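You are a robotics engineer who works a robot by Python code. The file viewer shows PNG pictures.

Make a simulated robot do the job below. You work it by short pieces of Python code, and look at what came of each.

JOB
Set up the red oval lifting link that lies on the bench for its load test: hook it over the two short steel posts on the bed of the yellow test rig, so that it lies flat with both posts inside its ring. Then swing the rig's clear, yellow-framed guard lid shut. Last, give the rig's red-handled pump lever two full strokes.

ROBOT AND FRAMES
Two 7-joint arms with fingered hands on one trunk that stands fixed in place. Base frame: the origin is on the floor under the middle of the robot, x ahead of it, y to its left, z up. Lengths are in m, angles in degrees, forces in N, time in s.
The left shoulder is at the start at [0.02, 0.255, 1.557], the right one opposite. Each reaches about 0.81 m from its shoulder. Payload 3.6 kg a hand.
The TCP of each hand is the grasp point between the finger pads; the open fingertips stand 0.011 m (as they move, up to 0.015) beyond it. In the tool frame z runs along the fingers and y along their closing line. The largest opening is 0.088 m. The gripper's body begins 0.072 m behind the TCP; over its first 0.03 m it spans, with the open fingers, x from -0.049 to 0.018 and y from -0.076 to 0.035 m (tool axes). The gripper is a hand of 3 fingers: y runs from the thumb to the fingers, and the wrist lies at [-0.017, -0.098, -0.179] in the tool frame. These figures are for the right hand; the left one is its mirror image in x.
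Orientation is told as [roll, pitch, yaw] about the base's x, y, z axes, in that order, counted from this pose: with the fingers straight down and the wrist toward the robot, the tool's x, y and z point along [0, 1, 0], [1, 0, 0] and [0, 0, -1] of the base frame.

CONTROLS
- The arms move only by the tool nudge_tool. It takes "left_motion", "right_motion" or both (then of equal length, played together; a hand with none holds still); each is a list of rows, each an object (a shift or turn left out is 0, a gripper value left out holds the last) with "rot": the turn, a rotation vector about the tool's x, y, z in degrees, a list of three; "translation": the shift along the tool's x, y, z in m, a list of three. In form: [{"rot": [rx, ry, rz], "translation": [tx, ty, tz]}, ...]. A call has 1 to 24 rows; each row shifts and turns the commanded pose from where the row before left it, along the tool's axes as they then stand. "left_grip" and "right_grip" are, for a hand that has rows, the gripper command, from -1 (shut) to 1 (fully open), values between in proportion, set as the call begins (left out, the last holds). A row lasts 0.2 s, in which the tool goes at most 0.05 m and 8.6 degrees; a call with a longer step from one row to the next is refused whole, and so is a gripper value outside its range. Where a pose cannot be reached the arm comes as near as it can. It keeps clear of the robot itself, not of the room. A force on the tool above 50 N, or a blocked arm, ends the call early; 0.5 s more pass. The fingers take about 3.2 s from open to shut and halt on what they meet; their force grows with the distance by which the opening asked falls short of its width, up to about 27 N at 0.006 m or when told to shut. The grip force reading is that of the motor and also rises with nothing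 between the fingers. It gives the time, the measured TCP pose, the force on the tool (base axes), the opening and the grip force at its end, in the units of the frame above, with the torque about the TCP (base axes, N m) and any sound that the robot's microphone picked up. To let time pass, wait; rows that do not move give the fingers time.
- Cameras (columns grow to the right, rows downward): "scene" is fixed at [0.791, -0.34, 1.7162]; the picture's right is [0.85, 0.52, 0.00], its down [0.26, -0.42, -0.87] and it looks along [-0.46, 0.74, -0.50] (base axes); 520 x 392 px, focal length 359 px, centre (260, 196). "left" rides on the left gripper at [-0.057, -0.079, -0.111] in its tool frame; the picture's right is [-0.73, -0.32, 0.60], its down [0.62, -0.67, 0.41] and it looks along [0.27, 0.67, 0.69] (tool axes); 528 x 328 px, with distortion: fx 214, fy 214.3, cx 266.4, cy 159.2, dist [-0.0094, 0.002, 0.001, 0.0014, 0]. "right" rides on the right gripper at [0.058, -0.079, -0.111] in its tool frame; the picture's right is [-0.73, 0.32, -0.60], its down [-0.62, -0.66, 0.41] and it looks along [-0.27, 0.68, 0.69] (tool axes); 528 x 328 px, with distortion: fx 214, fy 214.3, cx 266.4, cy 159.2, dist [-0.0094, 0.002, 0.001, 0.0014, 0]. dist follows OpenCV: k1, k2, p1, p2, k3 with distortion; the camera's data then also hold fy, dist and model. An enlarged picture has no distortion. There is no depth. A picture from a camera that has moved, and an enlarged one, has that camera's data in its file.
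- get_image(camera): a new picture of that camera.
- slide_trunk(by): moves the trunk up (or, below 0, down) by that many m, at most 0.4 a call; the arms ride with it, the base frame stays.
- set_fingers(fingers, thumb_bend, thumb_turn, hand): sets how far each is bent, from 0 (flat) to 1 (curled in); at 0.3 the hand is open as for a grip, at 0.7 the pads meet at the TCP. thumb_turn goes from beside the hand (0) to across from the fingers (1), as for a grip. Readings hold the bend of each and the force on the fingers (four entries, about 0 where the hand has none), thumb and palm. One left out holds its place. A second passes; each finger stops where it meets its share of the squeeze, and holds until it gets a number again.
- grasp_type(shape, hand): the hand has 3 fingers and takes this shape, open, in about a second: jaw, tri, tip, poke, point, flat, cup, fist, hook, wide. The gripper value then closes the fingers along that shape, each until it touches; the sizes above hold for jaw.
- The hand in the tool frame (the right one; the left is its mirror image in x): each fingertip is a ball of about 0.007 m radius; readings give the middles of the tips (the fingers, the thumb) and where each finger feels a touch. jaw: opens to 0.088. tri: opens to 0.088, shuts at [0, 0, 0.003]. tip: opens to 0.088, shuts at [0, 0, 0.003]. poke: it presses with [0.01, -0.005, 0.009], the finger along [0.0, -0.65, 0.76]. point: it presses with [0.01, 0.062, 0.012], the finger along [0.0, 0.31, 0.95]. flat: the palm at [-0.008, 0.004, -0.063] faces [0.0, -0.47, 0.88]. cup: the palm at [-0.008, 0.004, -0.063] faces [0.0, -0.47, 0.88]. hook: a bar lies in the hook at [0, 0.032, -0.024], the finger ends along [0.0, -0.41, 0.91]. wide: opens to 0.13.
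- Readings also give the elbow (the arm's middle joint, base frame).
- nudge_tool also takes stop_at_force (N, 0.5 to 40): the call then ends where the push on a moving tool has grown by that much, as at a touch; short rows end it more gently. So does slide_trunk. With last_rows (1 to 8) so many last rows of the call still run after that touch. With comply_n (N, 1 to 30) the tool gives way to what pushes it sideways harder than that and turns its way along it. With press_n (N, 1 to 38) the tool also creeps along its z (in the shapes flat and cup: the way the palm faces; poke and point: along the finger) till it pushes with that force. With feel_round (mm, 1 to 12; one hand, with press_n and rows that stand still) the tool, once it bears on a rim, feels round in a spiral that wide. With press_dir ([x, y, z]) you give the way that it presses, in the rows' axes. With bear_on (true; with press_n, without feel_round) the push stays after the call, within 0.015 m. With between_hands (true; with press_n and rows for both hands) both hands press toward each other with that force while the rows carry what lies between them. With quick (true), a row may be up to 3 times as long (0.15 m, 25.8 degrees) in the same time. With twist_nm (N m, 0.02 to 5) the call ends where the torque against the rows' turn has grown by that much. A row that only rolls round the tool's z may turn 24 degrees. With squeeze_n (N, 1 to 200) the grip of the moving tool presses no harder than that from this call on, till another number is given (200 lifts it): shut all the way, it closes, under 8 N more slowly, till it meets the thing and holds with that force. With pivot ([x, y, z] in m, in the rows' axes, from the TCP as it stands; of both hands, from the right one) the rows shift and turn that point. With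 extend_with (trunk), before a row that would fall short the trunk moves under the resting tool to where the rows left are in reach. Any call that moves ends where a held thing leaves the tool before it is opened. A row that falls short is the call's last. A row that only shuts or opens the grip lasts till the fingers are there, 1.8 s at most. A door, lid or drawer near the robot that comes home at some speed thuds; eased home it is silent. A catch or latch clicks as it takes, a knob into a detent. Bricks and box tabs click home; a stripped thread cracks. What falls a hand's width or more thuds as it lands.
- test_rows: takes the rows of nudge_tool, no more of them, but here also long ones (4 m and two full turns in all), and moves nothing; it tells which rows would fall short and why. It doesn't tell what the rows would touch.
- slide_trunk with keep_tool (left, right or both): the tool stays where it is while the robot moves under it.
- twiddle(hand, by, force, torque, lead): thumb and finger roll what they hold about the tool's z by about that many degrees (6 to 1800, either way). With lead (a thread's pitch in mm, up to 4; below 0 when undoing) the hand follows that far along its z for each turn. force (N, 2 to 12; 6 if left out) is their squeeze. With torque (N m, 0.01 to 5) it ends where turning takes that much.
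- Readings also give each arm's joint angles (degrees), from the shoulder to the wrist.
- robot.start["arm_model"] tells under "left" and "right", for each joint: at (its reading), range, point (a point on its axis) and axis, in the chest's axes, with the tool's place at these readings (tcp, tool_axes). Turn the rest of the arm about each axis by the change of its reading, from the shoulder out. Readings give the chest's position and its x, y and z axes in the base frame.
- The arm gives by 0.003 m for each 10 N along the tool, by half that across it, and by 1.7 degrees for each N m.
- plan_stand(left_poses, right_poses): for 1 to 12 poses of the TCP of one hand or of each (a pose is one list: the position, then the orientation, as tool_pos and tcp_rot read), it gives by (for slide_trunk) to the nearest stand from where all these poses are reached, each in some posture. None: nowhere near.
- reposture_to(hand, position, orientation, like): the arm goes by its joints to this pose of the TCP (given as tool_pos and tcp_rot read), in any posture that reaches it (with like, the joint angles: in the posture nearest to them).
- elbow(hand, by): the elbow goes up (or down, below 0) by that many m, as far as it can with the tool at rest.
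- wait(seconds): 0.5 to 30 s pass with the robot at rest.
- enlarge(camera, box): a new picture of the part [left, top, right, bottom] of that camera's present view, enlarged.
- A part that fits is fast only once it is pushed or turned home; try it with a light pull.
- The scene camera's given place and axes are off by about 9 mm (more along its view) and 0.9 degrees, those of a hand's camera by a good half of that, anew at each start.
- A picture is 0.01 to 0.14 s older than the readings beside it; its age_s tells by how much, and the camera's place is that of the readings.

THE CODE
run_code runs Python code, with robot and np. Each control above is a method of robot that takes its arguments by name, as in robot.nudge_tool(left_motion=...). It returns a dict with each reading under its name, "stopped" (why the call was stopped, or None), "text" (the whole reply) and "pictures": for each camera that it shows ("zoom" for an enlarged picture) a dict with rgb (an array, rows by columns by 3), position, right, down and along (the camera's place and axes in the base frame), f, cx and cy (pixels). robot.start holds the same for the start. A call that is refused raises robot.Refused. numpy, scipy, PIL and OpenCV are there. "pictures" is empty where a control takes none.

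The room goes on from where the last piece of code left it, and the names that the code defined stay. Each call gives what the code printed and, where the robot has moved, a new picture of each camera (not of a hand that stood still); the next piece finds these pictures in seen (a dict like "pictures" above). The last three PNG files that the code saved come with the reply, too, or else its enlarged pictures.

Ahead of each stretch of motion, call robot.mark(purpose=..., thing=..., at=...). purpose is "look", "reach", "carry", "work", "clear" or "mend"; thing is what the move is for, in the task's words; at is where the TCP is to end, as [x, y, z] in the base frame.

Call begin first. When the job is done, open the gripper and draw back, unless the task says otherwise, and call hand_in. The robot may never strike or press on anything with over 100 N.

Request:
begin()

```text
The code runs in /workdir/runs/start0.
t: 0.0
left_tool_pos: [0.3271, 0.3381, 1.6178]
left_tcp_rot: [-0.1, 0.1, 0.2]
left_contact_force: [0.5, -0.1, -0.3]
left_wrist_torque: [-0.04, 0.01, 0.01]
left_width: 0.0879
left_finger_force: 0.1
left_shape: jaw
left_bend: [0.3, 0.3, 0.97]
left_finger forces: [0.0, 0.1, 0.0, 0.0, 0.1, 0.0]
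left_fingertips: [[-0.0102, 0.0511, 0.0037], [0.0095, 0.0515, 0.003], [0.0001, -0.0508, 0.0016]]
left_joint angles: [10.8, 114.9, 29.3, 124.3, 109.0, -78.3, 44.2]
left_elbow: [0.0187, 0.5318, 1.7051]
right_tool_pos: [0.4096, 0.0615, 1.548]
right_tcp_rot: [0.0, 0.0, -0.1]
right_contact_force: [-0.1, 0.4, 0.1]
right_wrist_torque: [0.0, 0.0, 0.03]
right_width: 0.0879
right_finger_force: 0.0
right_shape: jaw
right_bend: [0.3, 0.3, 0.97]
right_finger forces: [0.0, 0.1, 0.0, 0.0, 0.0, 0.0]
right_fingertips: [[0.0095, 0.0517, 0.0036], [-0.0095, 0.0519, 0.0035], [-0.0003, -0.0511, 0.0008]]
right_joint angles: [114.5, 3.6, -83.2, 95.2, -102.1, 96.9, -89.8]
right_elbow: [0.3039, -0.2433, 1.6915]
trunk travel left (down, up): [-0.698, 0.059]
chest position: [0.0021, 0.0019, 1.5553]
chest axes: [[1.0, 0.0004, -0.0029], [-0.0004, 1.0, -0.0013], [0.0029, 0.0013, 1.0]]
at 0 s; pictures: scene, right, left
```

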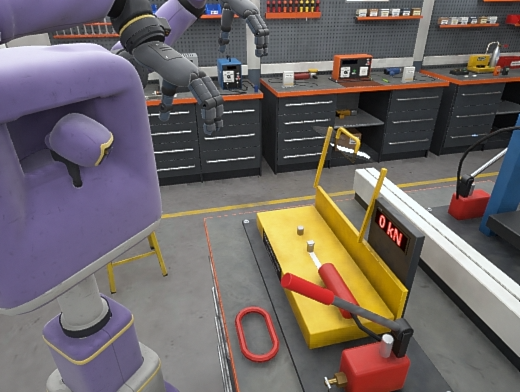

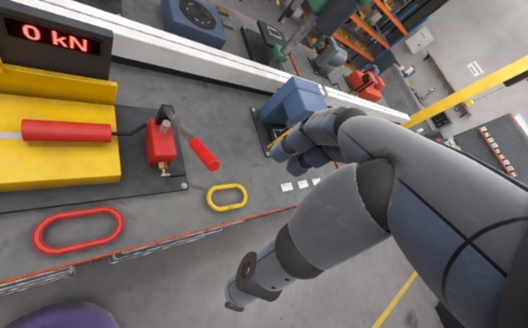

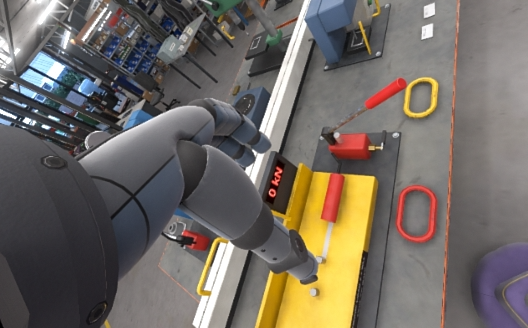

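```python
import pprint
s=robot.start
print(s.keys())
for k,v in s['pictures'].items():
    print(k,{a:(b if a!='rgb' else b.shape) for a,b in v.items()})
pprint.pprint(s['arm_model'])
from PIL import Image
def zoom(cam,box,name):
    r=robot.enlarge(camera=cam,box=box)
    p=r['pictures']['zoom']
    Image.fromarray(p['rgb']).save(name)
    print(name,{a:(b if a!='rgb' else b.shape) for a,b in p.items()})
    return p
z1=zoom('scene',[220,110,440,275],'z1.png')
z2=zoom('scene',[220,230,440,392],'z2.png')
z3=zoom('scene',[300,115,400,190],'z3.png')
```

```text
dict_keys(['stopped', 'text', 't', 'left_tool_pos', 'left_tcp_rot', 'left_contact_force', 'left_wrist_torque', 'left_width', 'left_finger_force', 'left_shape', 'left_bend', 'left_finger forces', 'left_fingertips', 'left_joint angles', 'left_elbow', 'right_tool_pos', 'right_tcp_rot', 'right_contact_force', 'right_wrist_torque', 'right_width', 'right_finger_force', 'right_shape', 'right_bend', 'right_finger forces', 'right_fingertips', 'right_joint angles', 'right_elbow', 'trunk travel left (down, up)', 'chest position', 'chest axes', 'pictures', 'arm_model'])
scene {'position': array([ 0.791 , -0.34  ,  1.7162]), 'right': array([0.8517, 0.5241, 0.    ]), 'down': array([ 0.2599, -0.4223, -0.8684]), 'along': array([-0.4551,  0.7396, -0.4958]), 'f': 359.0, 'cx': 260.0, 'cy': 196.0, 'age_s': 0.034, 'rgb': (392, 520, 3)}
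right {'position': array([0.3299, 0.1183, 1.66  ]), 'right': array([ 0.319 , -0.7332,  0.6006]), 'down': array([-0.6664, -0.6241, -0.4079]), 'along': array([ 0.6738, -0.27  , -0.6877]), 'f': 214.0, 'cx': 266.4, 'cy': 159.2, 'fy': 214.3, 'dist': array([-0.0094,  0.002 ,  0.001 ,  0.0014,  0.    ]), 'model': 'radial', 'age_s': 0.03, 'rgb': (328, 528, 3)}
left {'position': array([0.2486, 0.2824, 1.7296]), 'right': array([-0.3185, -0.7363, -0.5971]), 'down': array([-0.6662,  0.622 , -0.4116]), 'along': array([ 0.6744,  0.2667, -0.6886]), 'f': 214.0, 'cx': 266.4, 'cy': 159.2, 'fy': 214.3, 'dist': array([-0.0094,  0.002 ,  0.001 ,  0.0014,  0.    ]), 'model': 'radial', 'age_s': 0.044, 'rgb': (328, 528, 3)}
{'left': {'at': [10.83, 114.95, 29.28, 124.33, 108.97, -78.25, 44.21],
          'axis': [[0.0, -1.0, -0.0013],
                   [0.9818, -0.0002, 0.1897],
                   [0.08, -0.9062, -0.4153],
                   [0.6303, 0.3688, -0.6832],
                   [-0.6828, 0.6821, -0.2618],
                   [-0.5542, -0.717, -0.4227],
                   [-0.6051, -0.0017, 0.7962]],
          'point': [[0.017, 0.1846, 0.0011],
                    [0.017, 0.2526, 0.0011],
                    [0.0095, 0.3374, 0.04],
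                    [0.0145, 0.5293, 0.1482],
                    [0.0882, 0.4849, 0.1922],
                    [0.2219, 0.3513, 0.2435],
                    [0.2552, 0.3514, 0.1997]],
          'range': [[-66.0, 170.0],
                    [-23.0, 147.0],
                    [-147.0, 147.0],
                    [2.0, 144.0],
                    [-164.0, 164.0],
                    [-115.0, 115.0],
                    [-172.0, 172.0]],
          'slides': [False, False, False, False, False, False, False],
          'tcp': [0.3205, 0.3349, 0.0649],
          'tool_axes': [[-0.0012, 1.0, 0.0011],
                        [1.0, 0.0012, 0.0041],
                        [0.0041, 0.0011, -1.0]]},
 'right': {'at': [114.5, 3.59, -83.21, 95.2, -102.05, 96.94, -89.84],
           'axis': [[0.0, -1.0, -0.0013],
                    [0.4164, 0.0012, -0.9092],
                    [0.9074, -0.0632, 0.4155],
                    [-0.4202, -0.1191, 0.8996],
                    [-0.0749, 0.9925, 0.0964],
                    [-0.7966, -0.0014, -0.6045],
                    [0.6045, 0.0012, -0.7966]],
           'point': [[0.017, -0.1886, 0.0006],
                     [0.017, -0.2566, 0.0005],
                     [0.1019, -0.2625, 0.0394],
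                     [0.3003, -0.2474, 0.1341],
                     [0.3198, -0.1552, 0.1554],
                     [0.3051, 0.0392, 0.1743],
                     [0.3383, 0.0393, 0.1304]],
           'range': [[-66.0, 170.0],
                     [-23.0, 147.0],
                     [-147.0, 147.0],
                     [2.0, 144.0],
                     [-164.0, 164.0],
                     [-115.0, 115.0],
                     [-172.0, 172.0]],
           'slides': [False, False, False, False, False, False, False],
           'tcp': [0.4035, 0.0562, -0.0043],
           'tool_axes': [[0.0003, 1.0, 0.0018],
                         [1.0, -0.0003, 0.0033],
                         [0.0033, 0.0018, -1.0]]}}
z1.png {'position': array([ 0.791 , -0.34  ,  1.7162]), 'right': array([0.8517, 0.5241, 0.    ]), 'down': array([ 0.2599, -0.4223, -0.8684]), 'along': array([-0.4551,  0.7396, -0.4958]), 'f': 848.6, 'cx': 94.5, 'cy': 204.3, 'age_s': 0.034, 'rgb': (392, 520, 3)}
z2.png {'position': array([ 0.791 , -0.34  ,  1.7162]), 'right': array([0.8517, 0.5241, 0.    ]), 'down': array([ 0.2599, -0.4223, -0.8684]), 'along': array([-0.4551,  0.7396, -0.4958]), 'f': 848.6, 'cx': 94.5, 'cy': -71.3, 'age_s': 0.034, 'rgb': (392, 520, 3)}
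z3.png {'position': array([ 0.791 , -0.34  ,  1.7162]), 'right': array([0.8517, 0.5241, 0.    ]), 'down': array([ 0.2599, -0.4223, -0.8684]), 'along': array([-0.4551,  0.7396, -0.4958]), 'f': 1866.9, 'cx': -208.0, 'cy': 422.2, 'age_s': 0.034, 'rgb': (392, 520, 3)}
at 0 s; pictures: z1.png, z2.png, z3.png
```

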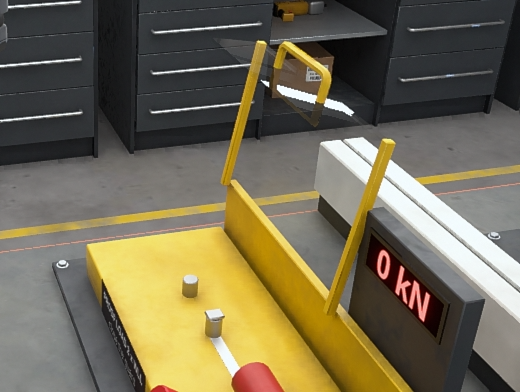

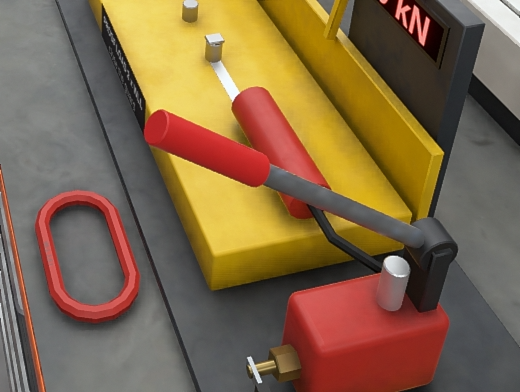

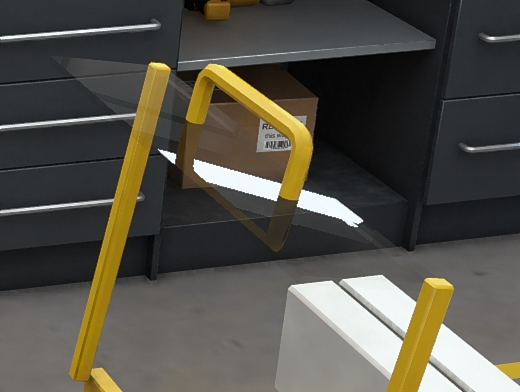

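```python
z4=zoom('left',[280,150,480,328],'z4.png')
z5=zoom('left',[290,60,460,180],'z5.png')
z6=zoom('left',[160,200,370,328],'z6.png')
```

```text
z4.png {'position': array([0.2486, 0.2824, 1.7296]), 'right': array([-0.3185, -0.7363, -0.5971]), 'down': array([-0.6662,  0.622 , -0.4116]), 'along': array([ 0.6744,  0.2667, -0.6886]), 'f': 393.3, 'cx': 54.6, 'cy': 17.3, 'age_s': 0.044, 'rgb': (328, 528, 3)}
z5.png {'position': array([0.2486, 0.2824, 1.7296]), 'right': array([-0.3185, -0.7363, -0.5971]), 'down': array([-0.6662,  0.622 , -0.4116]), 'along': array([ 0.6744,  0.2667, -0.6886]), 'f': 582.5, 'cx': -32.9, 'cy': 271.9, 'age_s': 0.044, 'rgb': (328, 528, 3)}
z6.png {'position': array([0.2486, 0.2824, 1.7296]), 'right': array([-0.3185, -0.7363, -0.5971]), 'down': array([-0.6662,  0.622 , -0.4116]), 'along': array([ 0.6744,  0.2667, -0.6886]), 'f': 535.2, 'cx': 268.5, 'cy': -98.8, 'age_s': 0.044, 'rgb': (328, 528, 3)}
at 0 s; pictures: z4.png, z5.png, z6.png
```

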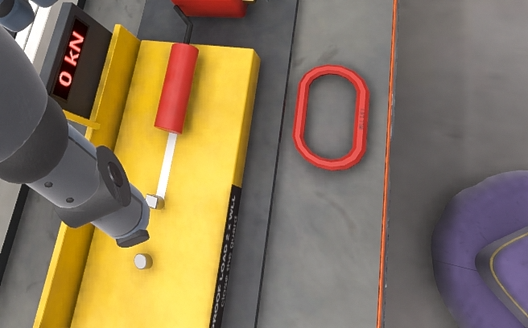

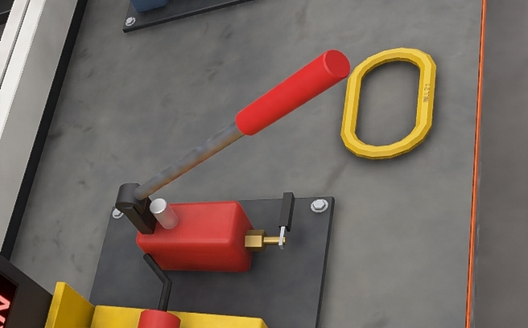

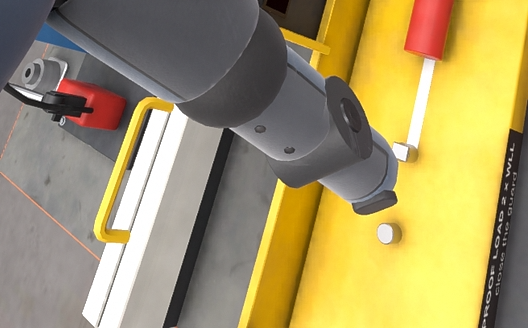

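```python
z7=zoom('right',[0,180,160,280],'z7.png')
z8=zoom('right',[110,90,270,200],'z8.png')
z9=zoom('right',[0,0,250,200],'z9.png')
```

```text
z7.png {'position': array([0.3299, 0.1183, 1.66  ]), 'right': array([ 0.319 , -0.7332,  0.6006]), 'down': array([-0.6664, -0.6241, -0.4079]), 'along': array([ 0.6738, -0.27  , -0.6877]), 'f': 690.3, 'cx': 872.7, 'cy': -65.8, 'age_s': 0.03, 'rgb': (328, 528, 3)}
z8.png {'position': array([0.3299, 0.1183, 1.66  ]), 'right': array([ 0.319 , -0.7332,  0.6006]), 'down': array([-0.6664, -0.6241, -0.4079]), 'along': array([ 0.6738, -0.27  , -0.6877]), 'f': 635.0, 'cx': 492.8, 'cy': 207.1, 'age_s': 0.03, 'rgb': (328, 528, 3)}
z9.png {'position': array([0.3299, 0.1183, 1.66  ]), 'right': array([ 0.319 , -0.7332,  0.6006]), 'down': array([-0.6664, -0.6241, -0.4079]), 'along': array([ 0.6738, -0.27  , -0.6877]), 'f': 346.1, 'cx': 445.0, 'cy': 262.1, 'age_s': 0.03, 'rgb': (328, 528, 3)}
at 0 s; pictures: z7.png, z8.png, z9.png
```

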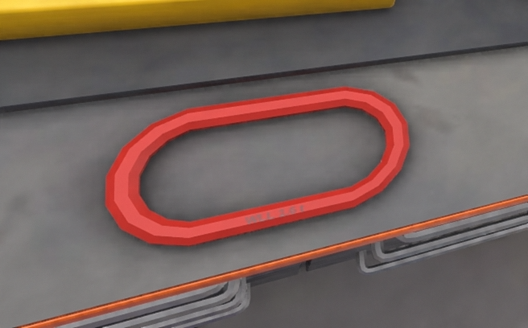

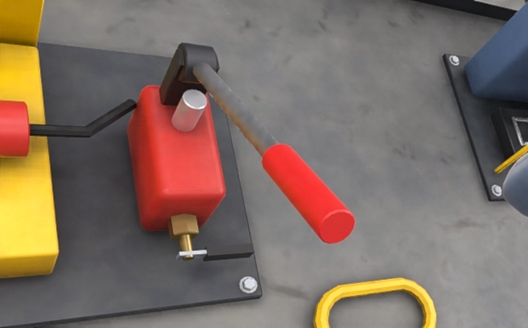

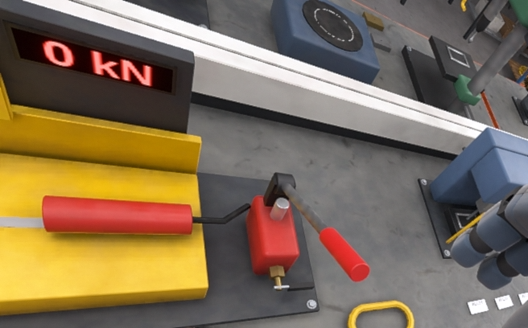

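```python
def ray(p,u,v):
    f=p['f']; fy=p.get('fy',f)
    x=(u-p['cx'])/f; y=(v-p['cy'])/fy
    if 'dist' in p:
        import cv2
        K=np.array([[f,0,p['cx']],[0,fy,p['cy']],[0,0,1]])
        x,y=cv2.undistortPoints(np.array([[[u,v]]],float),K,np.array(p['dist']))[0,0]
    d=np.array(p['along'])+x*np.array(p['right'])+y*np.array(p['down'])
    return np.array(p['position']),d/np.linalg.norm(d)
def tri(*obs):
    A=np.zeros((3,3));b=np.zeros(3);rs=[]
    for p,u,v in obs:
        o,d=ray(p,u,v);M=np.eye(3)-np.outer(d,d);A+=M;b+=M@o;rs.append((o,M))
    X=np.linalg.solve(A,b)
    return X.round(4),[round(float(np.linalg.norm(M@(X-o))),4) for o,M in rs]
def onz(p,u,v,z):
    o,d=ray(p,u,v);return o+d*(z-o[2])/d[2]
def proj(p,X):
    d=np.array(X)-p['position'];z=d@p['along']
    x=d@p['right']/z;y=d@p['down']/z
    if 'dist' in p:
        k1,k2,p1,p2,k3=p['dist'];r2=x*x+y*y;g=1+k1*r2+k2*r2*r2
        x,y=x*g+2*p1*x*y+p2*(r2+2*x*x),y*g+p1*(r2+2*y*y)+2*p2*x*y
    return np.array([p['cx']+p['f']*x,p['cy']+p.get('fy',p['f'])*y])
print('post1 top',tri((z1,190,279),(z4,141.5,261),(z6,386.5,233)))
print('post2 top',tri((z1,214,314),(z2,214,39),(z4,152,201),(z6,401,151)))
print('lever end',tri((z2,157,127),(z5,336,64),(z8,336.5,226)))
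print('piston top',tri((z2,396,264),(z5,158,205),(z8,194,99)))
print('bed corner',tri((z2,210,259),(z4,260,55),(z9,208,290)))
print('link ctr',tri((z2,87,256),(z4,332,117),(z7,262,163)))
print('bolt',tri((z5,319,205),(z8,248,285)))
print('handle corner L',tri((z3,210,72),(z6,101,235)))
print('handle corner R',tri((z3,301,133),(z6,143,103)))
```

```text
post1 top (array([0.3755, 0.6101, 1.0059]), [0.0045, 0.0021, 0.0024])
post2 top (array([0.4441, 0.541 , 1.0128]), [0.0033, 0.0036, 0.0034, 0.0035])
lever end (array([0.5874, 0.0756, 1.2867]), [0.0015, 0.005, 0.0062])
piston top (array([0.7527, 0.2425, 1.0702]), [0.0014, 0.0056, 0.0068])
bed corner (array([0.5762, 0.2362, 0.9672]), [0.0039, 0.0039, 0.0066])
link ctr (array([0.4338, 0.2172, 0.9038]), [0.0036, 0.0057, 0.009])
bolt (array([0.7147, 0.0691, 0.8799]), [0.007, 0.007])
handle corner L (array([0.4323, 0.7383, 1.3355]), [0.0031, 0.0031])
handle corner R (array([0.5187, 0.6488, 1.3426]), [0.0036, 0.0036])
at 0 s; pictures: none, as the robot has not moved
```

```python
def zoom(cam,box,name,s=2):
    r=robot.enlarge(camera=cam,box=box)
    p=dict(r['pictures']['zoom'])
    im=Image.fromarray(p['rgb']);im=im.resize((im.width*s,im.height*s),Image.BICUBIC)
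    p['rgb']=np.array(im);p['f']*=s;p['cx']=p['cx']*s+(s-1)/2;p['cy']=p['cy']*s+(s-1)/2
    im.save(name)
    return p
a1=zoom('scene',[250,200,337,265],'a1.png')
a2=zoom('scene',[215,300,302,365],'a2.png')
a3=zoom('scene',[315,310,425,392],'a3.png')
```

```text
at 0 s; pictures: a1.png, a2.png, a3.png
```

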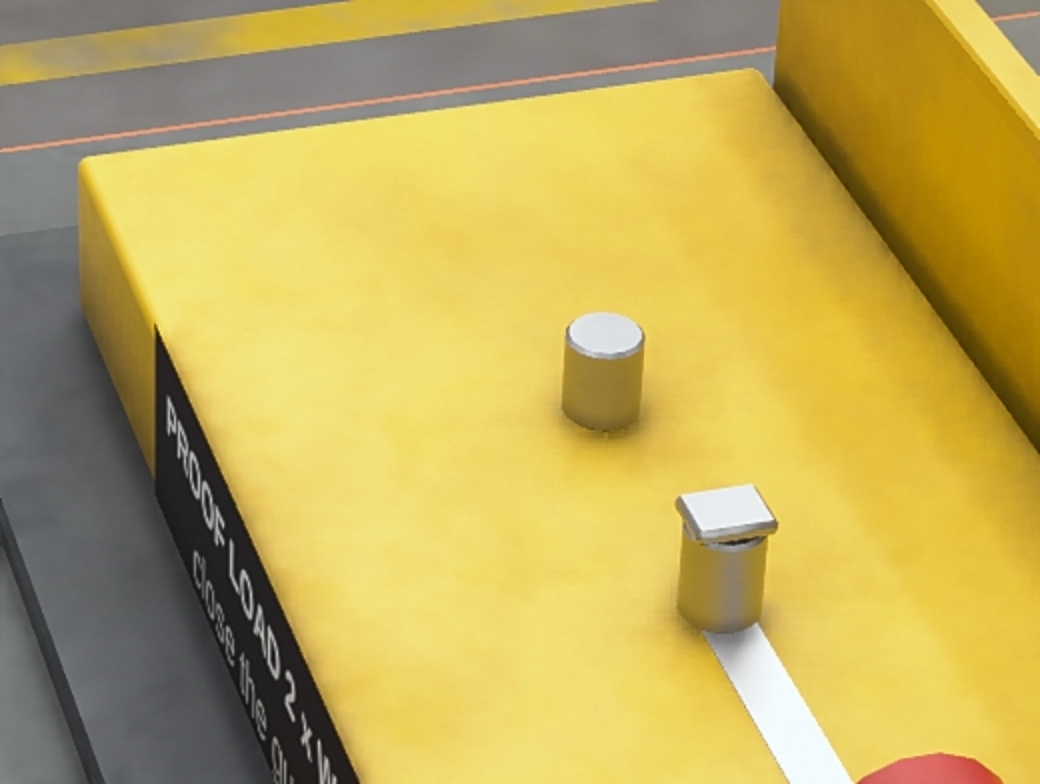

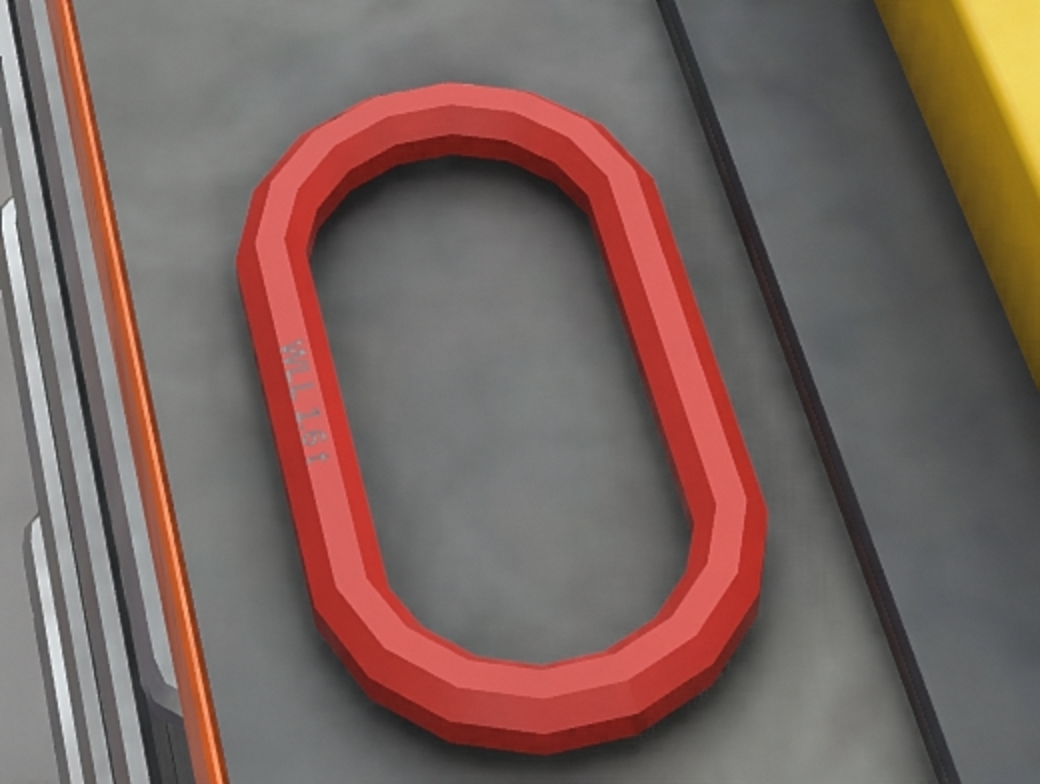

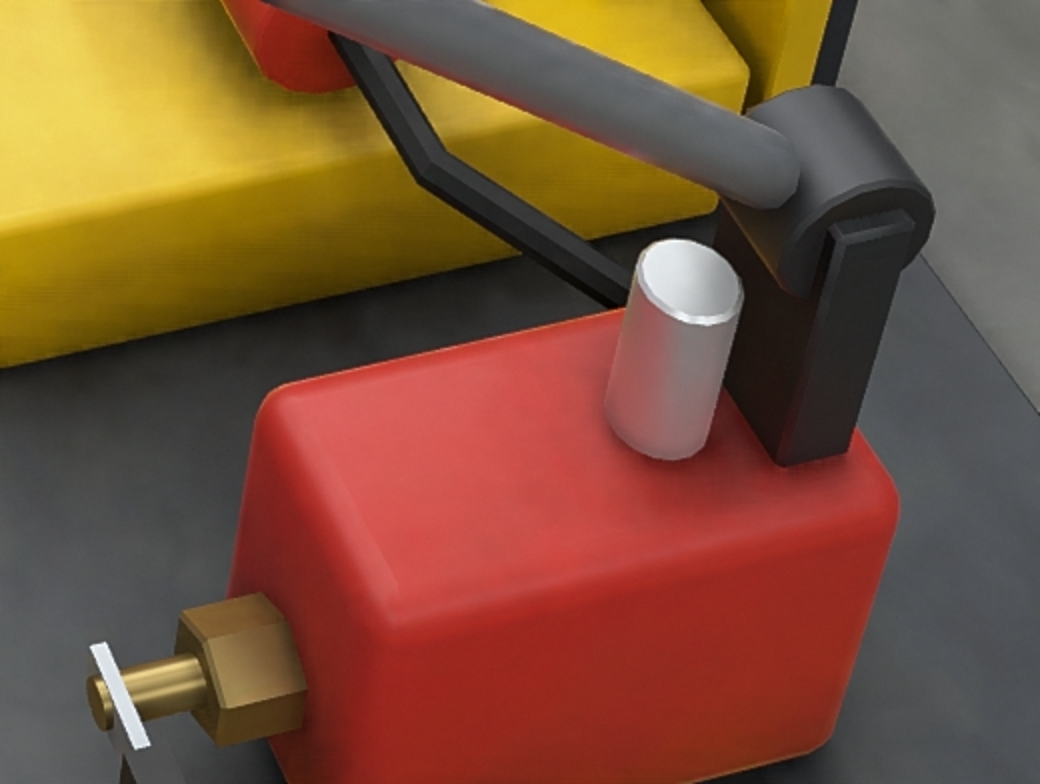

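```python
b1=zoom('left',[275,248,363,303],'b1.png')
b2=zoom('left',[365,180,470,246],'b2.png')
b3=zoom('left',[310,118,420,186],'b3.png')
```

```text
at 0 s; pictures: b1.png, b2.png, b3.png
```

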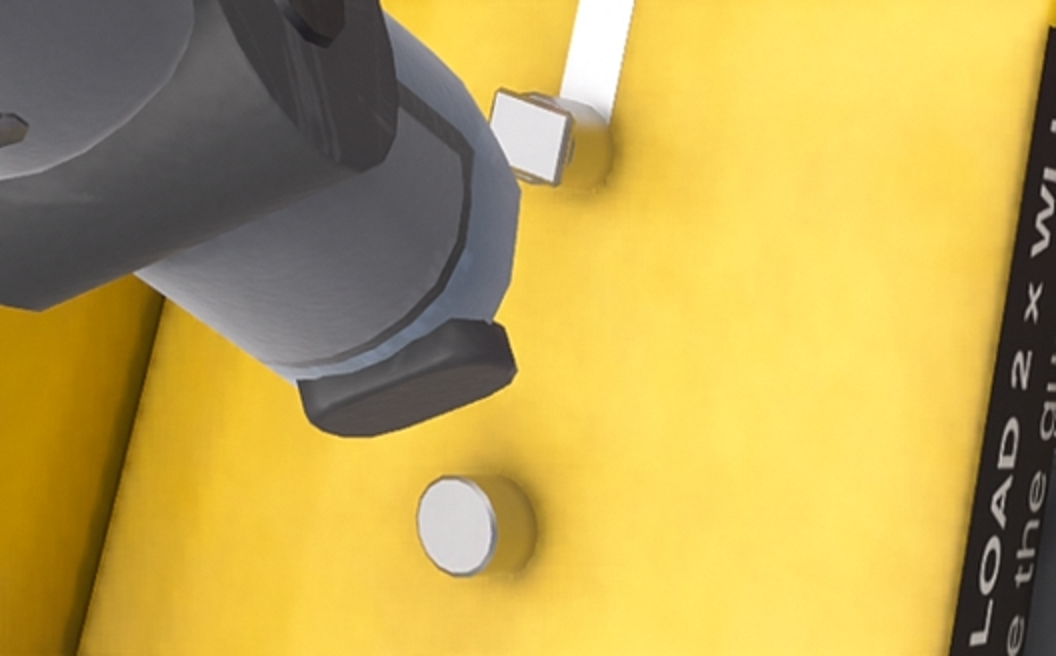

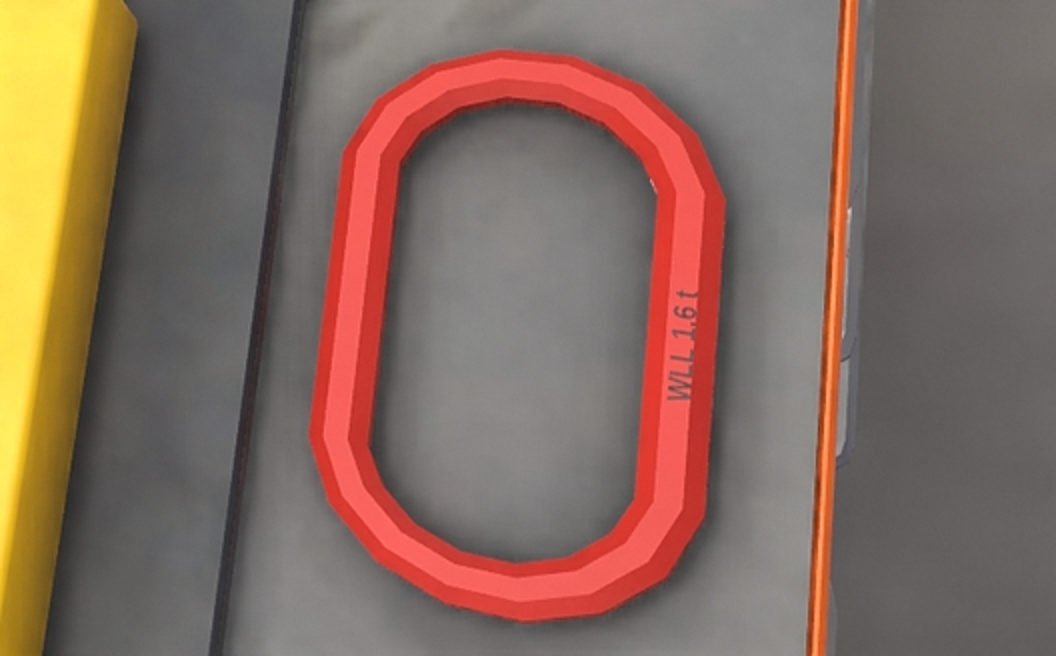

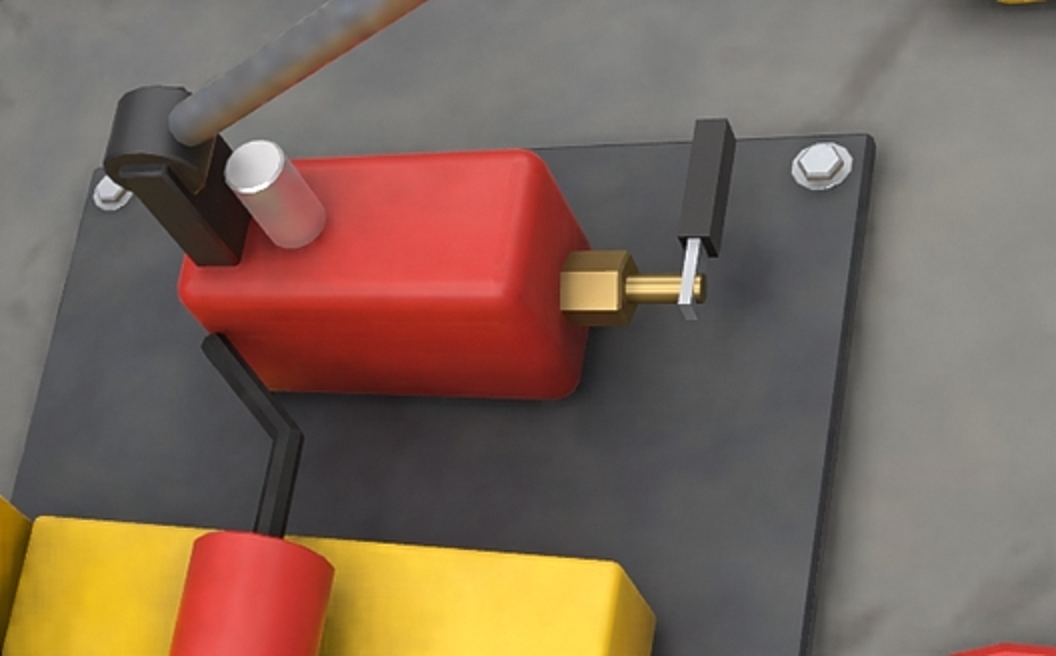

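```python
c2=zoom('right',[20,195,135,266],'c2.png')
c3=zoom('right',[80,98,240,198],'c3.png')
a4=zoom('scene',[270,115,440,250],'a4.png')
```

```text
at 0 s; pictures: c2.png, c3.png, a4.png
```

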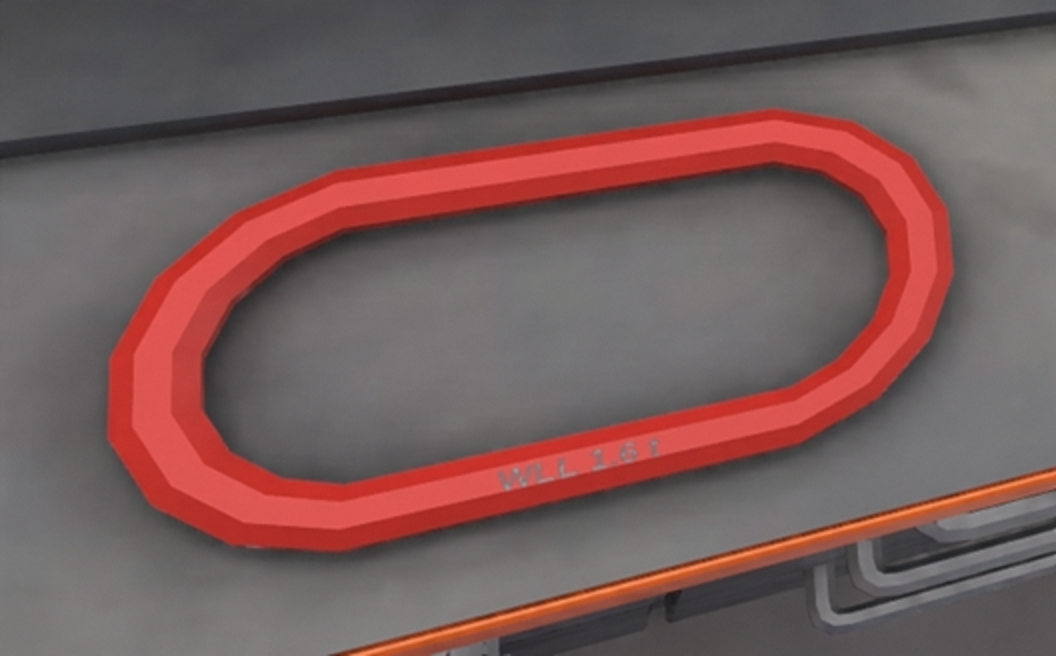

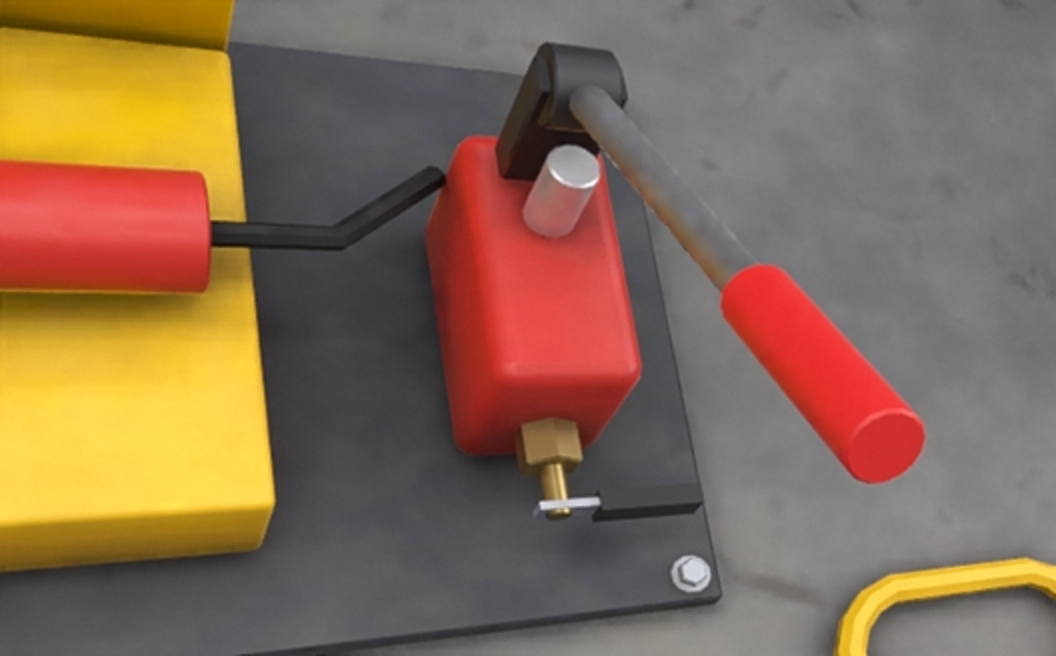

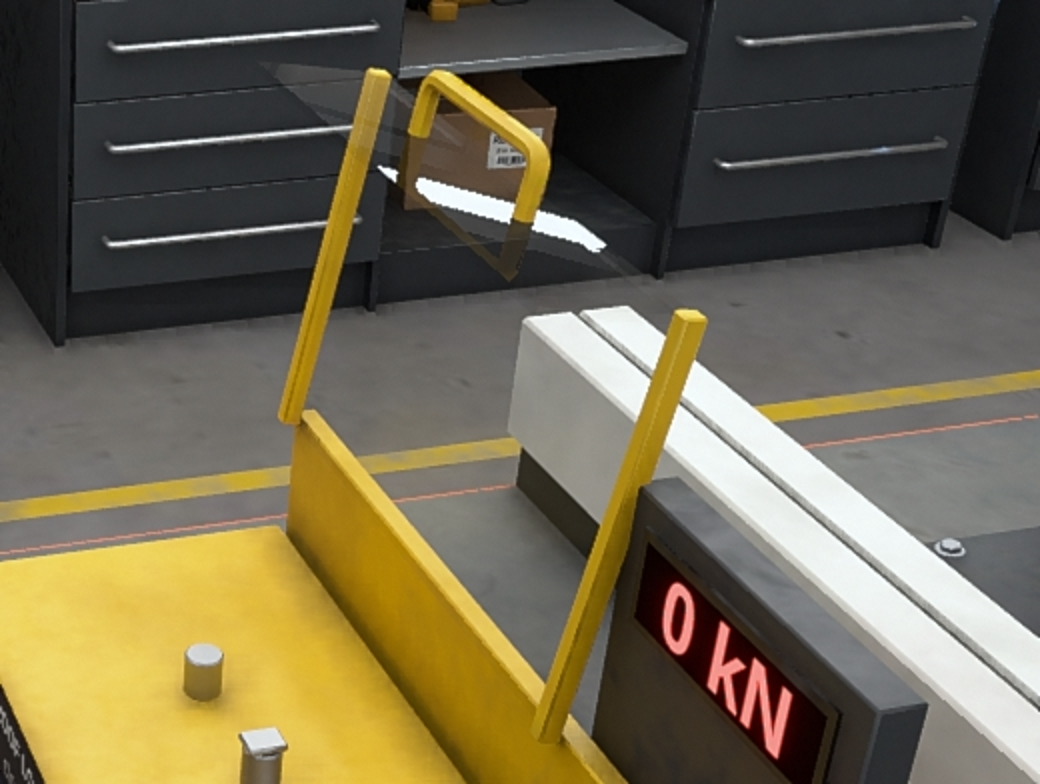

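```python
from scipy.spatial.transform import Rotation as Rot
from PIL import ImageDraw
R0=np.array([[0,1,0],[1,0,0],[0,0,-1.]]).T
def Rof(rpy): return Rot.from_euler('xyz',rpy,degrees=True).as_matrix()@R0
def rpyof(R): return Rot.from_matrix(R@R0.T).as_euler('xyz',degrees=True)
def draw(p,pts,name,r=4,col=(0,255,0)):
    im=Image.fromarray(p['rgb']);d=ImageDraw.Draw(im)
    for X in pts:
        u,v=proj(p,X);d.ellipse([u-r,v-r,u+r,v+r],outline=col)
    im.save(name)
tips={}
for h in ['left','right']:
    tips[h]=[np.array(s[h+'_tool_pos'])+Rof(s[h+'_tcp_rot'])@np.array(t) for t in s[h+'_fingertips']]
a5=zoom('scene',[145,75,232,140],'a5.png');draw(a5,tips['right'],'a5.png')
a6=zoom('scene',[200,0,287,65],'a6.png');draw(a6,tips['left'],'a6.png')
print([proj(a5,t) for t in tips['right']],[proj(a6,t) for t in tips['left']])
a7=zoom('scene',[270,255,370,330],'a7.png')
```

```text
[array([854.40518115, 574.66190507]), array([760.08441334, 616.25141509]), array([200.58542342, 446.24359031])] [array([709.37725045, 582.05561559]), array([770.51200351, 564.65097532]), array([263.93564373, 521.62463957])]
at 0 s; pictures: a5.png, a6.png, a7.png
```

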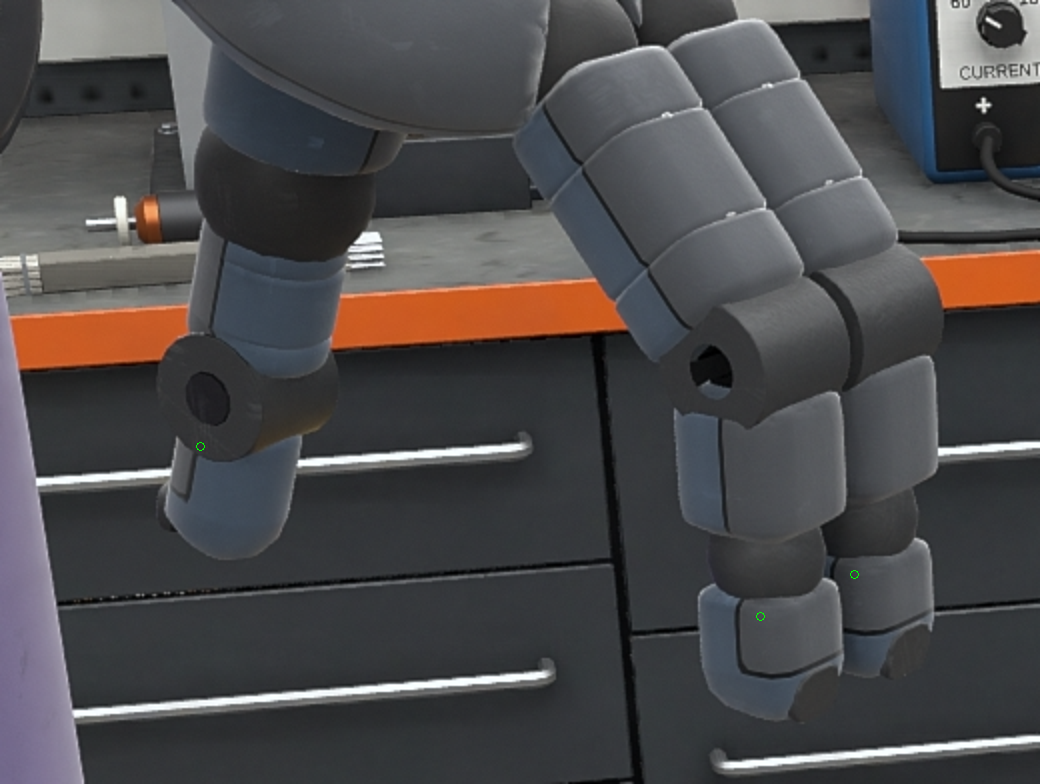

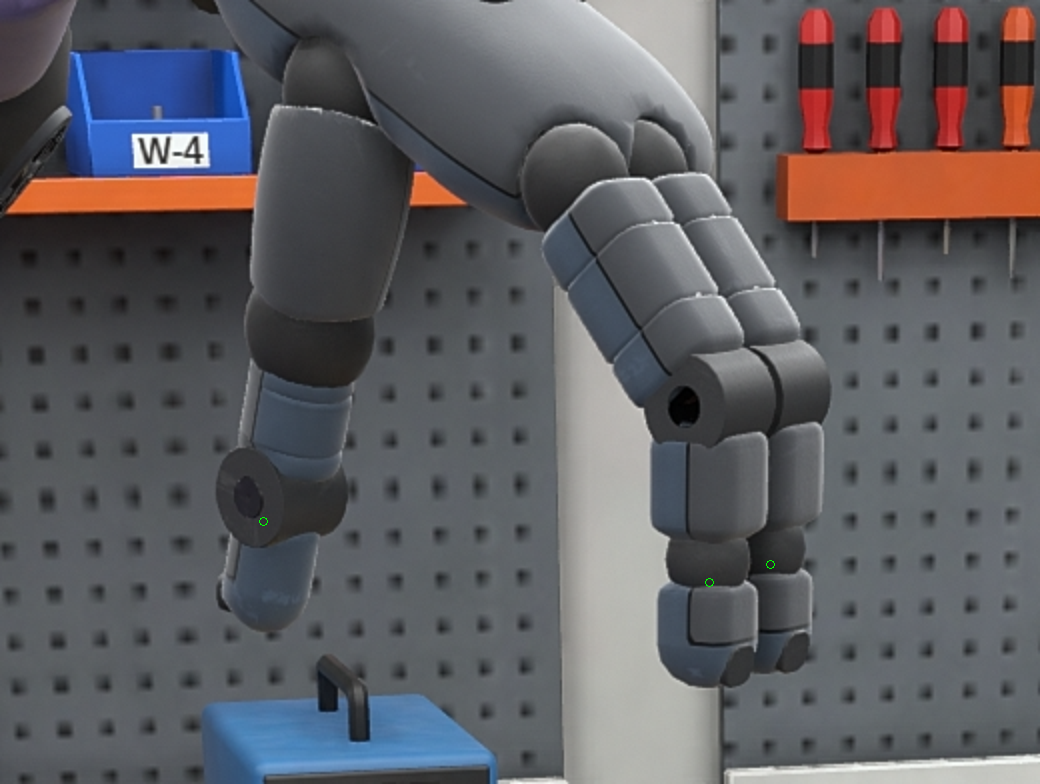

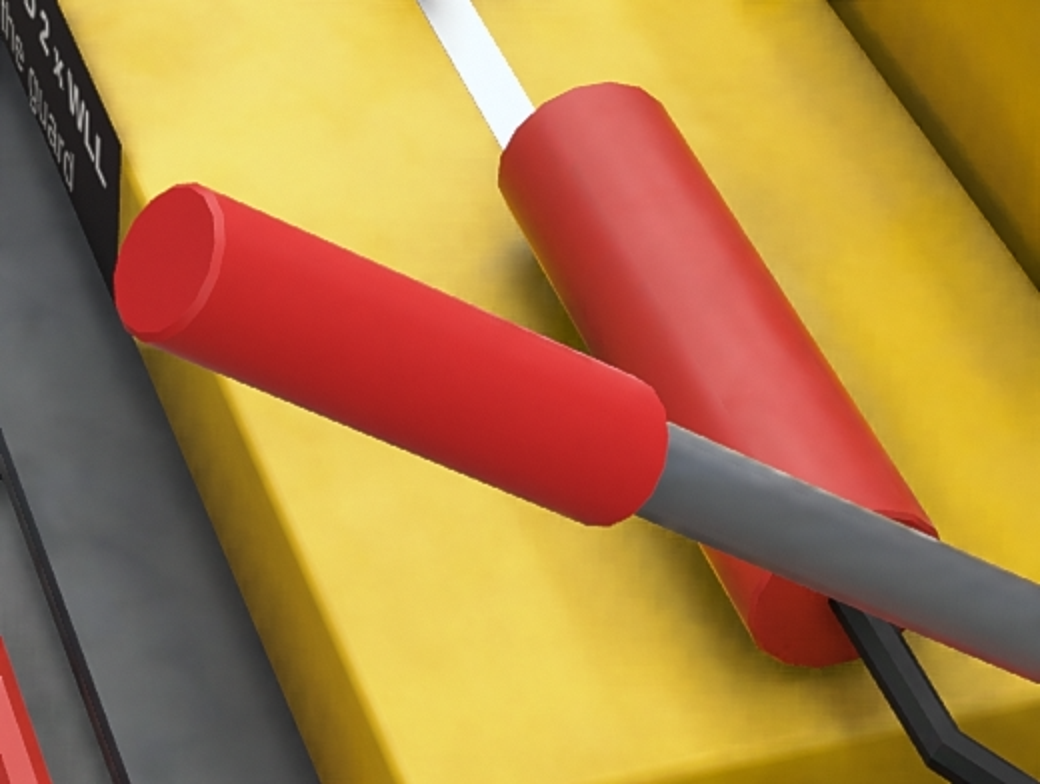

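```python
from scipy.optimize import least_squares
for p in [z1,z2,z3,a1,a2,a3,a4,a5,a6,a7]: p['cam']='scene'
for p in [z4,z5,z6,b1,b2,b3]: p['cam']='left'
for p in [z7,z8,z9,c2,c3]: p['cam']='right'
OBS={}
la=[(626,187),(585,137),(522,103),(453,95),(380,108),(318,142),(281,190),(271,243),(350,578),(394,632),(462,670),(543,682),(622,668),(688,628),(725,570),(731,503)]
lb=[(337,437),(350,490),(390,538),(452,572),(523,588),(592,581),(643,550),(668,505),(690,195),(672,147),(628,105),(570,77),(505,69),(445,80),(398,110),(369,153)]
lc=[(340,193),(255,228),(188,283),(154,350),(152,420),(188,475),(255,508),(345,513),(795,410),(858,375),(903,323),(922,268),(918,215),(890,170),(840,141),(775,131)]
for i in range(16): OBS['L%d'%i]=[(a2,*la[i],4),(b2,*lb[i],4),(c2,*lc[i],4)]
OBS['post1']=[(a1,605,333,2),(b1,454,526,2)]
OBS['post2']=[(a1,726,508,2),(b1,528,136,3)]
OBS['piston']=[(a3,690,279,2),(b3,254,165,2),(c3,573,166,2)]
OBS['bolt']=[(b3,821,159,2),(c3,692,572,2)]
OBS['platec']=[(b3,868,135,3),(c3,721,596,3)]
OBS['bedFR']=[(z2,210,259,2),(b3,619,563,4),(c3,274,506,3)]
OBS['bedBR']=[(a3,747,70,5),(b3,36,517,4),(c3,228,53,3)]
OBS['hose']=[(a3,430,168,5),(b3,290,436,4),(c3,342,236,4)]
OBS['levend']=[(a7,165,260,3),(z5,336,64,1),(c3,887,446,2)]
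OBS['hL']=[(z3,210,72,4),(z6,101,235,2)]
OBS['hR']=[(z3,301,133,4),(z6,143,103,2)]
OBS['valve']=[(a3,99,645,3),(b3,685,303,3),(c3,539,506,3)]
KNOWN=[(a5,875,622,tips['right'][0],12),(a5,772,664,tips['right'][1],12),(a5,230,503,tips['right'][2],12),
       (a6,706,647,tips['left'][0],10),(a6,768,632,tips['left'][1],10),(a6,266,591,tips['left'][2],10)]
SAMEZ=[['L%d'%i for i in range(16)],['bedFR','bedBR'],['hL','hR']]
CAMS=['scene','left','right']
ERR={c:np.zeros(6) for c in CAMS}
def cor(p,E=None):
    e=(E or ERR)[p['cam']]
    M=np.array([p['right'],p['down'],p['along']]).T
    M2=M@Rot.from_rotvec(e[3:]).as_matrix()
    q=dict(p);q['position']=np.array(p['position'])+M@e[:3];q['right'],q['down'],q['along']=M2.T
    return q
def BA(verbose=True):
    global ERR,PT
    names=list(OBS)
    x0=np.concatenate([np.zeros(18)]+[tri(*[(o[0],o[1],o[2]) for o in OBS[n]])[0] for n in names])
    def res(x):
        E={c:x[6*i:6*i+6] for i,c in enumerate(CAMS)};P={n:x[18+3*i:21+3*i] for i,n in enumerate(names)}
        cache={}
        def cc(p):
            if id(p) not in cache: cache[id(p)]=cor(p,E)
            return cache[id(p)]
        r=[E['scene']/np.array([.005,.005,.008,.009,.009,.009]),E['left']/np.array([.003,.003,.004,.005,.005,.005]),E['right']/np.array([.003,.003,.004,.005,.005,.005])]
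        for n in names:
            for p,u,v,sg in OBS[n]: r.append((proj(cc(p),P[n])-[u,v])/sg)
        for p,u,v,X,sg in KNOWN: r.append((proj(cc(p),X)-[u,v])/sg)
        for g in SAMEZ:
            z=np.array([P[n][2] for n in g]);r.append((z-z.mean())/0.0005)
        return np.concatenate(r)
    so=least_squares(res,x0,loss='soft_l1',x_scale=0.005)
    x=so.x
    ERR={c:x[6*i:6*i+6] for i,c in enumerate(CAMS)};PT={n:x[18+3*i:21+3*i] for i,n in enumerate(names)}
    sd=np.sqrt(np.diag(np.linalg.inv(so.jac.T@so.jac)))
    if verbose:
        print('cost',so.cost,len(so.fun))
        for c in CAMS: print(c,(ERR[c][:3]*1000).round(1),np.degrees(ERR[c][3:]).round(2))
        for i,n in enumerate(names): print(n,PT[n].round(4),(sd[18+3*i:21+3*i]*1000).round(1),[round(float(np.linalg.norm(proj(cor(p),PT[n])-[u,v])),1) for p,u,v,sg in OBS[n]])
BA()
```

```text
cost 19.00636230955785 206
scene [-1.4  1.5 -9.6] [0.57 0.   0.33]
left [ 0.7 -1.  -7. ] [-0.07  0.15 -0.04]
right [-1.4 -3.4  0.5] [ 0.31 -0.05  0.21]
L0 [0.4308 0.2778 0.9312] [3.  3.6 7. ] [9.0, 1.6, 2.0]
L1 [0.4153 0.2852 0.9312] [3.  3.6 7. ] [5.3, 1.7, 3.3]
L2 [0.398  0.2853 0.9314] [3.  3.6 7. ] [1.0, 3.0, 1.6]
L3 [0.3825 0.2782 0.9314] [3.  3.6 7. ] [1.3, 1.7, 0.5]
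L4 [0.3699 0.2657 0.9315] [3.1 3.5 7. ] [1.6, 2.3, 0.6]
L5 [0.3631 0.2496 0.9314] [3.1 3.4 7. ] [2.2, 2.1, 3.3]
L6 [0.3636 0.233  0.9314] [3.1 3.4 7. ] [1.7, 2.1, 2.7]
L7 [0.3708 0.2182 0.9314] [3.1 3.3 7. ] [1.3, 2.5, 2.3]
L8 [0.4372 0.1519 0.9315] [3.1 3.2 7. ] [2.5, 1.6, 2.5]
L9 [0.4522 0.1453 0.9314] [3.1 3.2 7. ] [1.6, 3.1, 3.9]
L10 [0.4693 0.1451 0.9314] [3.1 3.2 7. ] [1.1, 4.1, 3.9]
L11 [0.4851 0.1515 0.9314] [3.1 3.2 7. ] [1.5, 3.7, 1.6]
L12 [0.4974 0.1631 0.9314] [3.2 3.2 7. ] [1.5, 2.1, 0.1]
L13 [0.5043 0.1786 0.9314] [3.2 3.3 7. ] [2.0, 1.6, 1.0]
L14 [0.5042 0.1953 0.9314] [3.2 3.3 7. ] [1.1, 0.5, 1.4]
L15 [0.4972 0.2109 0.9314] [3.1 3.4 7. ] [0.5, 1.8, 1.6]
post1 [0.371  0.6085 1.0147] [3.1 6.3 7.3] [0.7, 0.6]
post2 [0.44   0.5393 1.0218] [2.9 5.5 6.8] [0.5, 1.0]
piston [0.7526 0.2428 1.0727] [4.1 3.4 5.5] [0.2, 0.8, 1.1]
bolt [0.6893 0.0777 0.9344] [ 5.9  3.6 11.1] [0.5, 0.8]
platec [0.6941 0.0563 0.9197] [ 7.4  4.1 14. ] [0.2, 0.3]
bedFR [0.5787 0.2364 0.9847] [3.3 3.4 7. ] [4.7, 3.3, 0.0]
bedBR [0.7432 0.4013 0.9848] [4.4 4.8 7. ] [2.7, 2.2, 1.9]
hose [0.6833 0.2968 1.0144] [3.9 3.9 6.4] [2.2, 1.7, 3.1]
levend [0.5852 0.0756 1.291 ] [2.5 2.4 2.9] [0.3, 0.3, 0.2]
hL [0.429  0.7342 1.345 ] [3.6 8.5 4.4] [6.3, 2.3]
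hR [0.5178 0.6508 1.3451] [2.9 6.5 4.4] [5.5, 0.5]
valve [0.6531 0.1566 0.9723] [3.7 3.2 6.6] [0.5, 0.6, 1.1]
at 0 s; pictures: none, as the robot has not moved
```

```python
U=np.array([1,1,0])/2**.5;W=np.array([-1,1,0])/2**.5;Z=np.array([0,0,1.])
B=np.array([U,W,Z])
def b(X): return (B@np.array(X)).round(4)
def wb(u,w,z): return u*U+w*W+z*Z
def onpl(p,u,v,n,c):
    o,d=ray(cor(p),u,v);return o+d*(c-o@n)/(d@n)
def ctri(*obs):
    X,e=tri(*[(cor(p),u,v) for p,u,v in obs]);return b(X),e
for n in PT: print(n,b(PT[n]))
print('rbar bottom',ctri((a4,546,735),(z6,328,49),(z4,98,126)))
print('bed BL',b(onpl(a4,280,528,Z,.9848)),'FL',b(onpl(a1,82,160,Z,.9848)))
l1=zoom('left',[180,220,300,310],'l1.png');l1['cam']='left'
l2=zoom('left',[240,150,350,240],'l2.png');l2['cam']='left'
l3=zoom('right',[0,0,140,110],'l3.png');l3['cam']='right'
```

```text
L0 [ 0.501  -0.1082  0.9312]
L1 [ 0.4953 -0.092   0.9312]
L2 [ 0.4832 -0.0797  0.9314]
L3 [ 0.4672 -0.0738  0.9314]
L4 [ 0.4494 -0.0737  0.9315]
L5 [ 0.4333 -0.0803  0.9314]
L6 [ 0.4219 -0.0923  0.9314]
L7 [ 0.4164 -0.1079  0.9314]
L8 [ 0.4166 -0.2018  0.9315]
L9 [ 0.4225 -0.217   0.9314]
L10 [ 0.4345 -0.2292  0.9314]
L11 [ 0.4501 -0.2359  0.9314]
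L12 [ 0.467  -0.2364  0.9314]
L13 [ 0.4829 -0.2304  0.9314]
L14 [ 0.4946 -0.2184  0.9314]
L15 [ 0.5008 -0.2024  0.9314]
post1 [0.6926 0.1679 1.0147]
post2 [0.6924 0.0702 1.0218]
piston [ 0.7038 -0.3604  1.0727]
bolt [ 0.5423 -0.4324  0.9344]
platec [ 0.5306 -0.451   0.9197]
bedFR [ 0.5764 -0.2421  0.9847]
bedBR [ 0.8093 -0.2418  0.9848]
hose [ 0.693  -0.2733  1.0144]
levend [ 0.4672 -0.3603  1.291 ]
hL [0.8225 0.2158 1.345 ]
hR [0.8263 0.0941 1.3451]
valve [ 0.5725 -0.3511  0.9723]
rbar bottom (array([ 0.8057, -0.0277,  1.0735]), [0.0018, 0.0012, 0.0006])
bed BL [0.8098 0.3426 0.9848] FL [0.577  0.3444 0.9848]
at 0 s; pictures: l1.png, l2.png, l3.png
```

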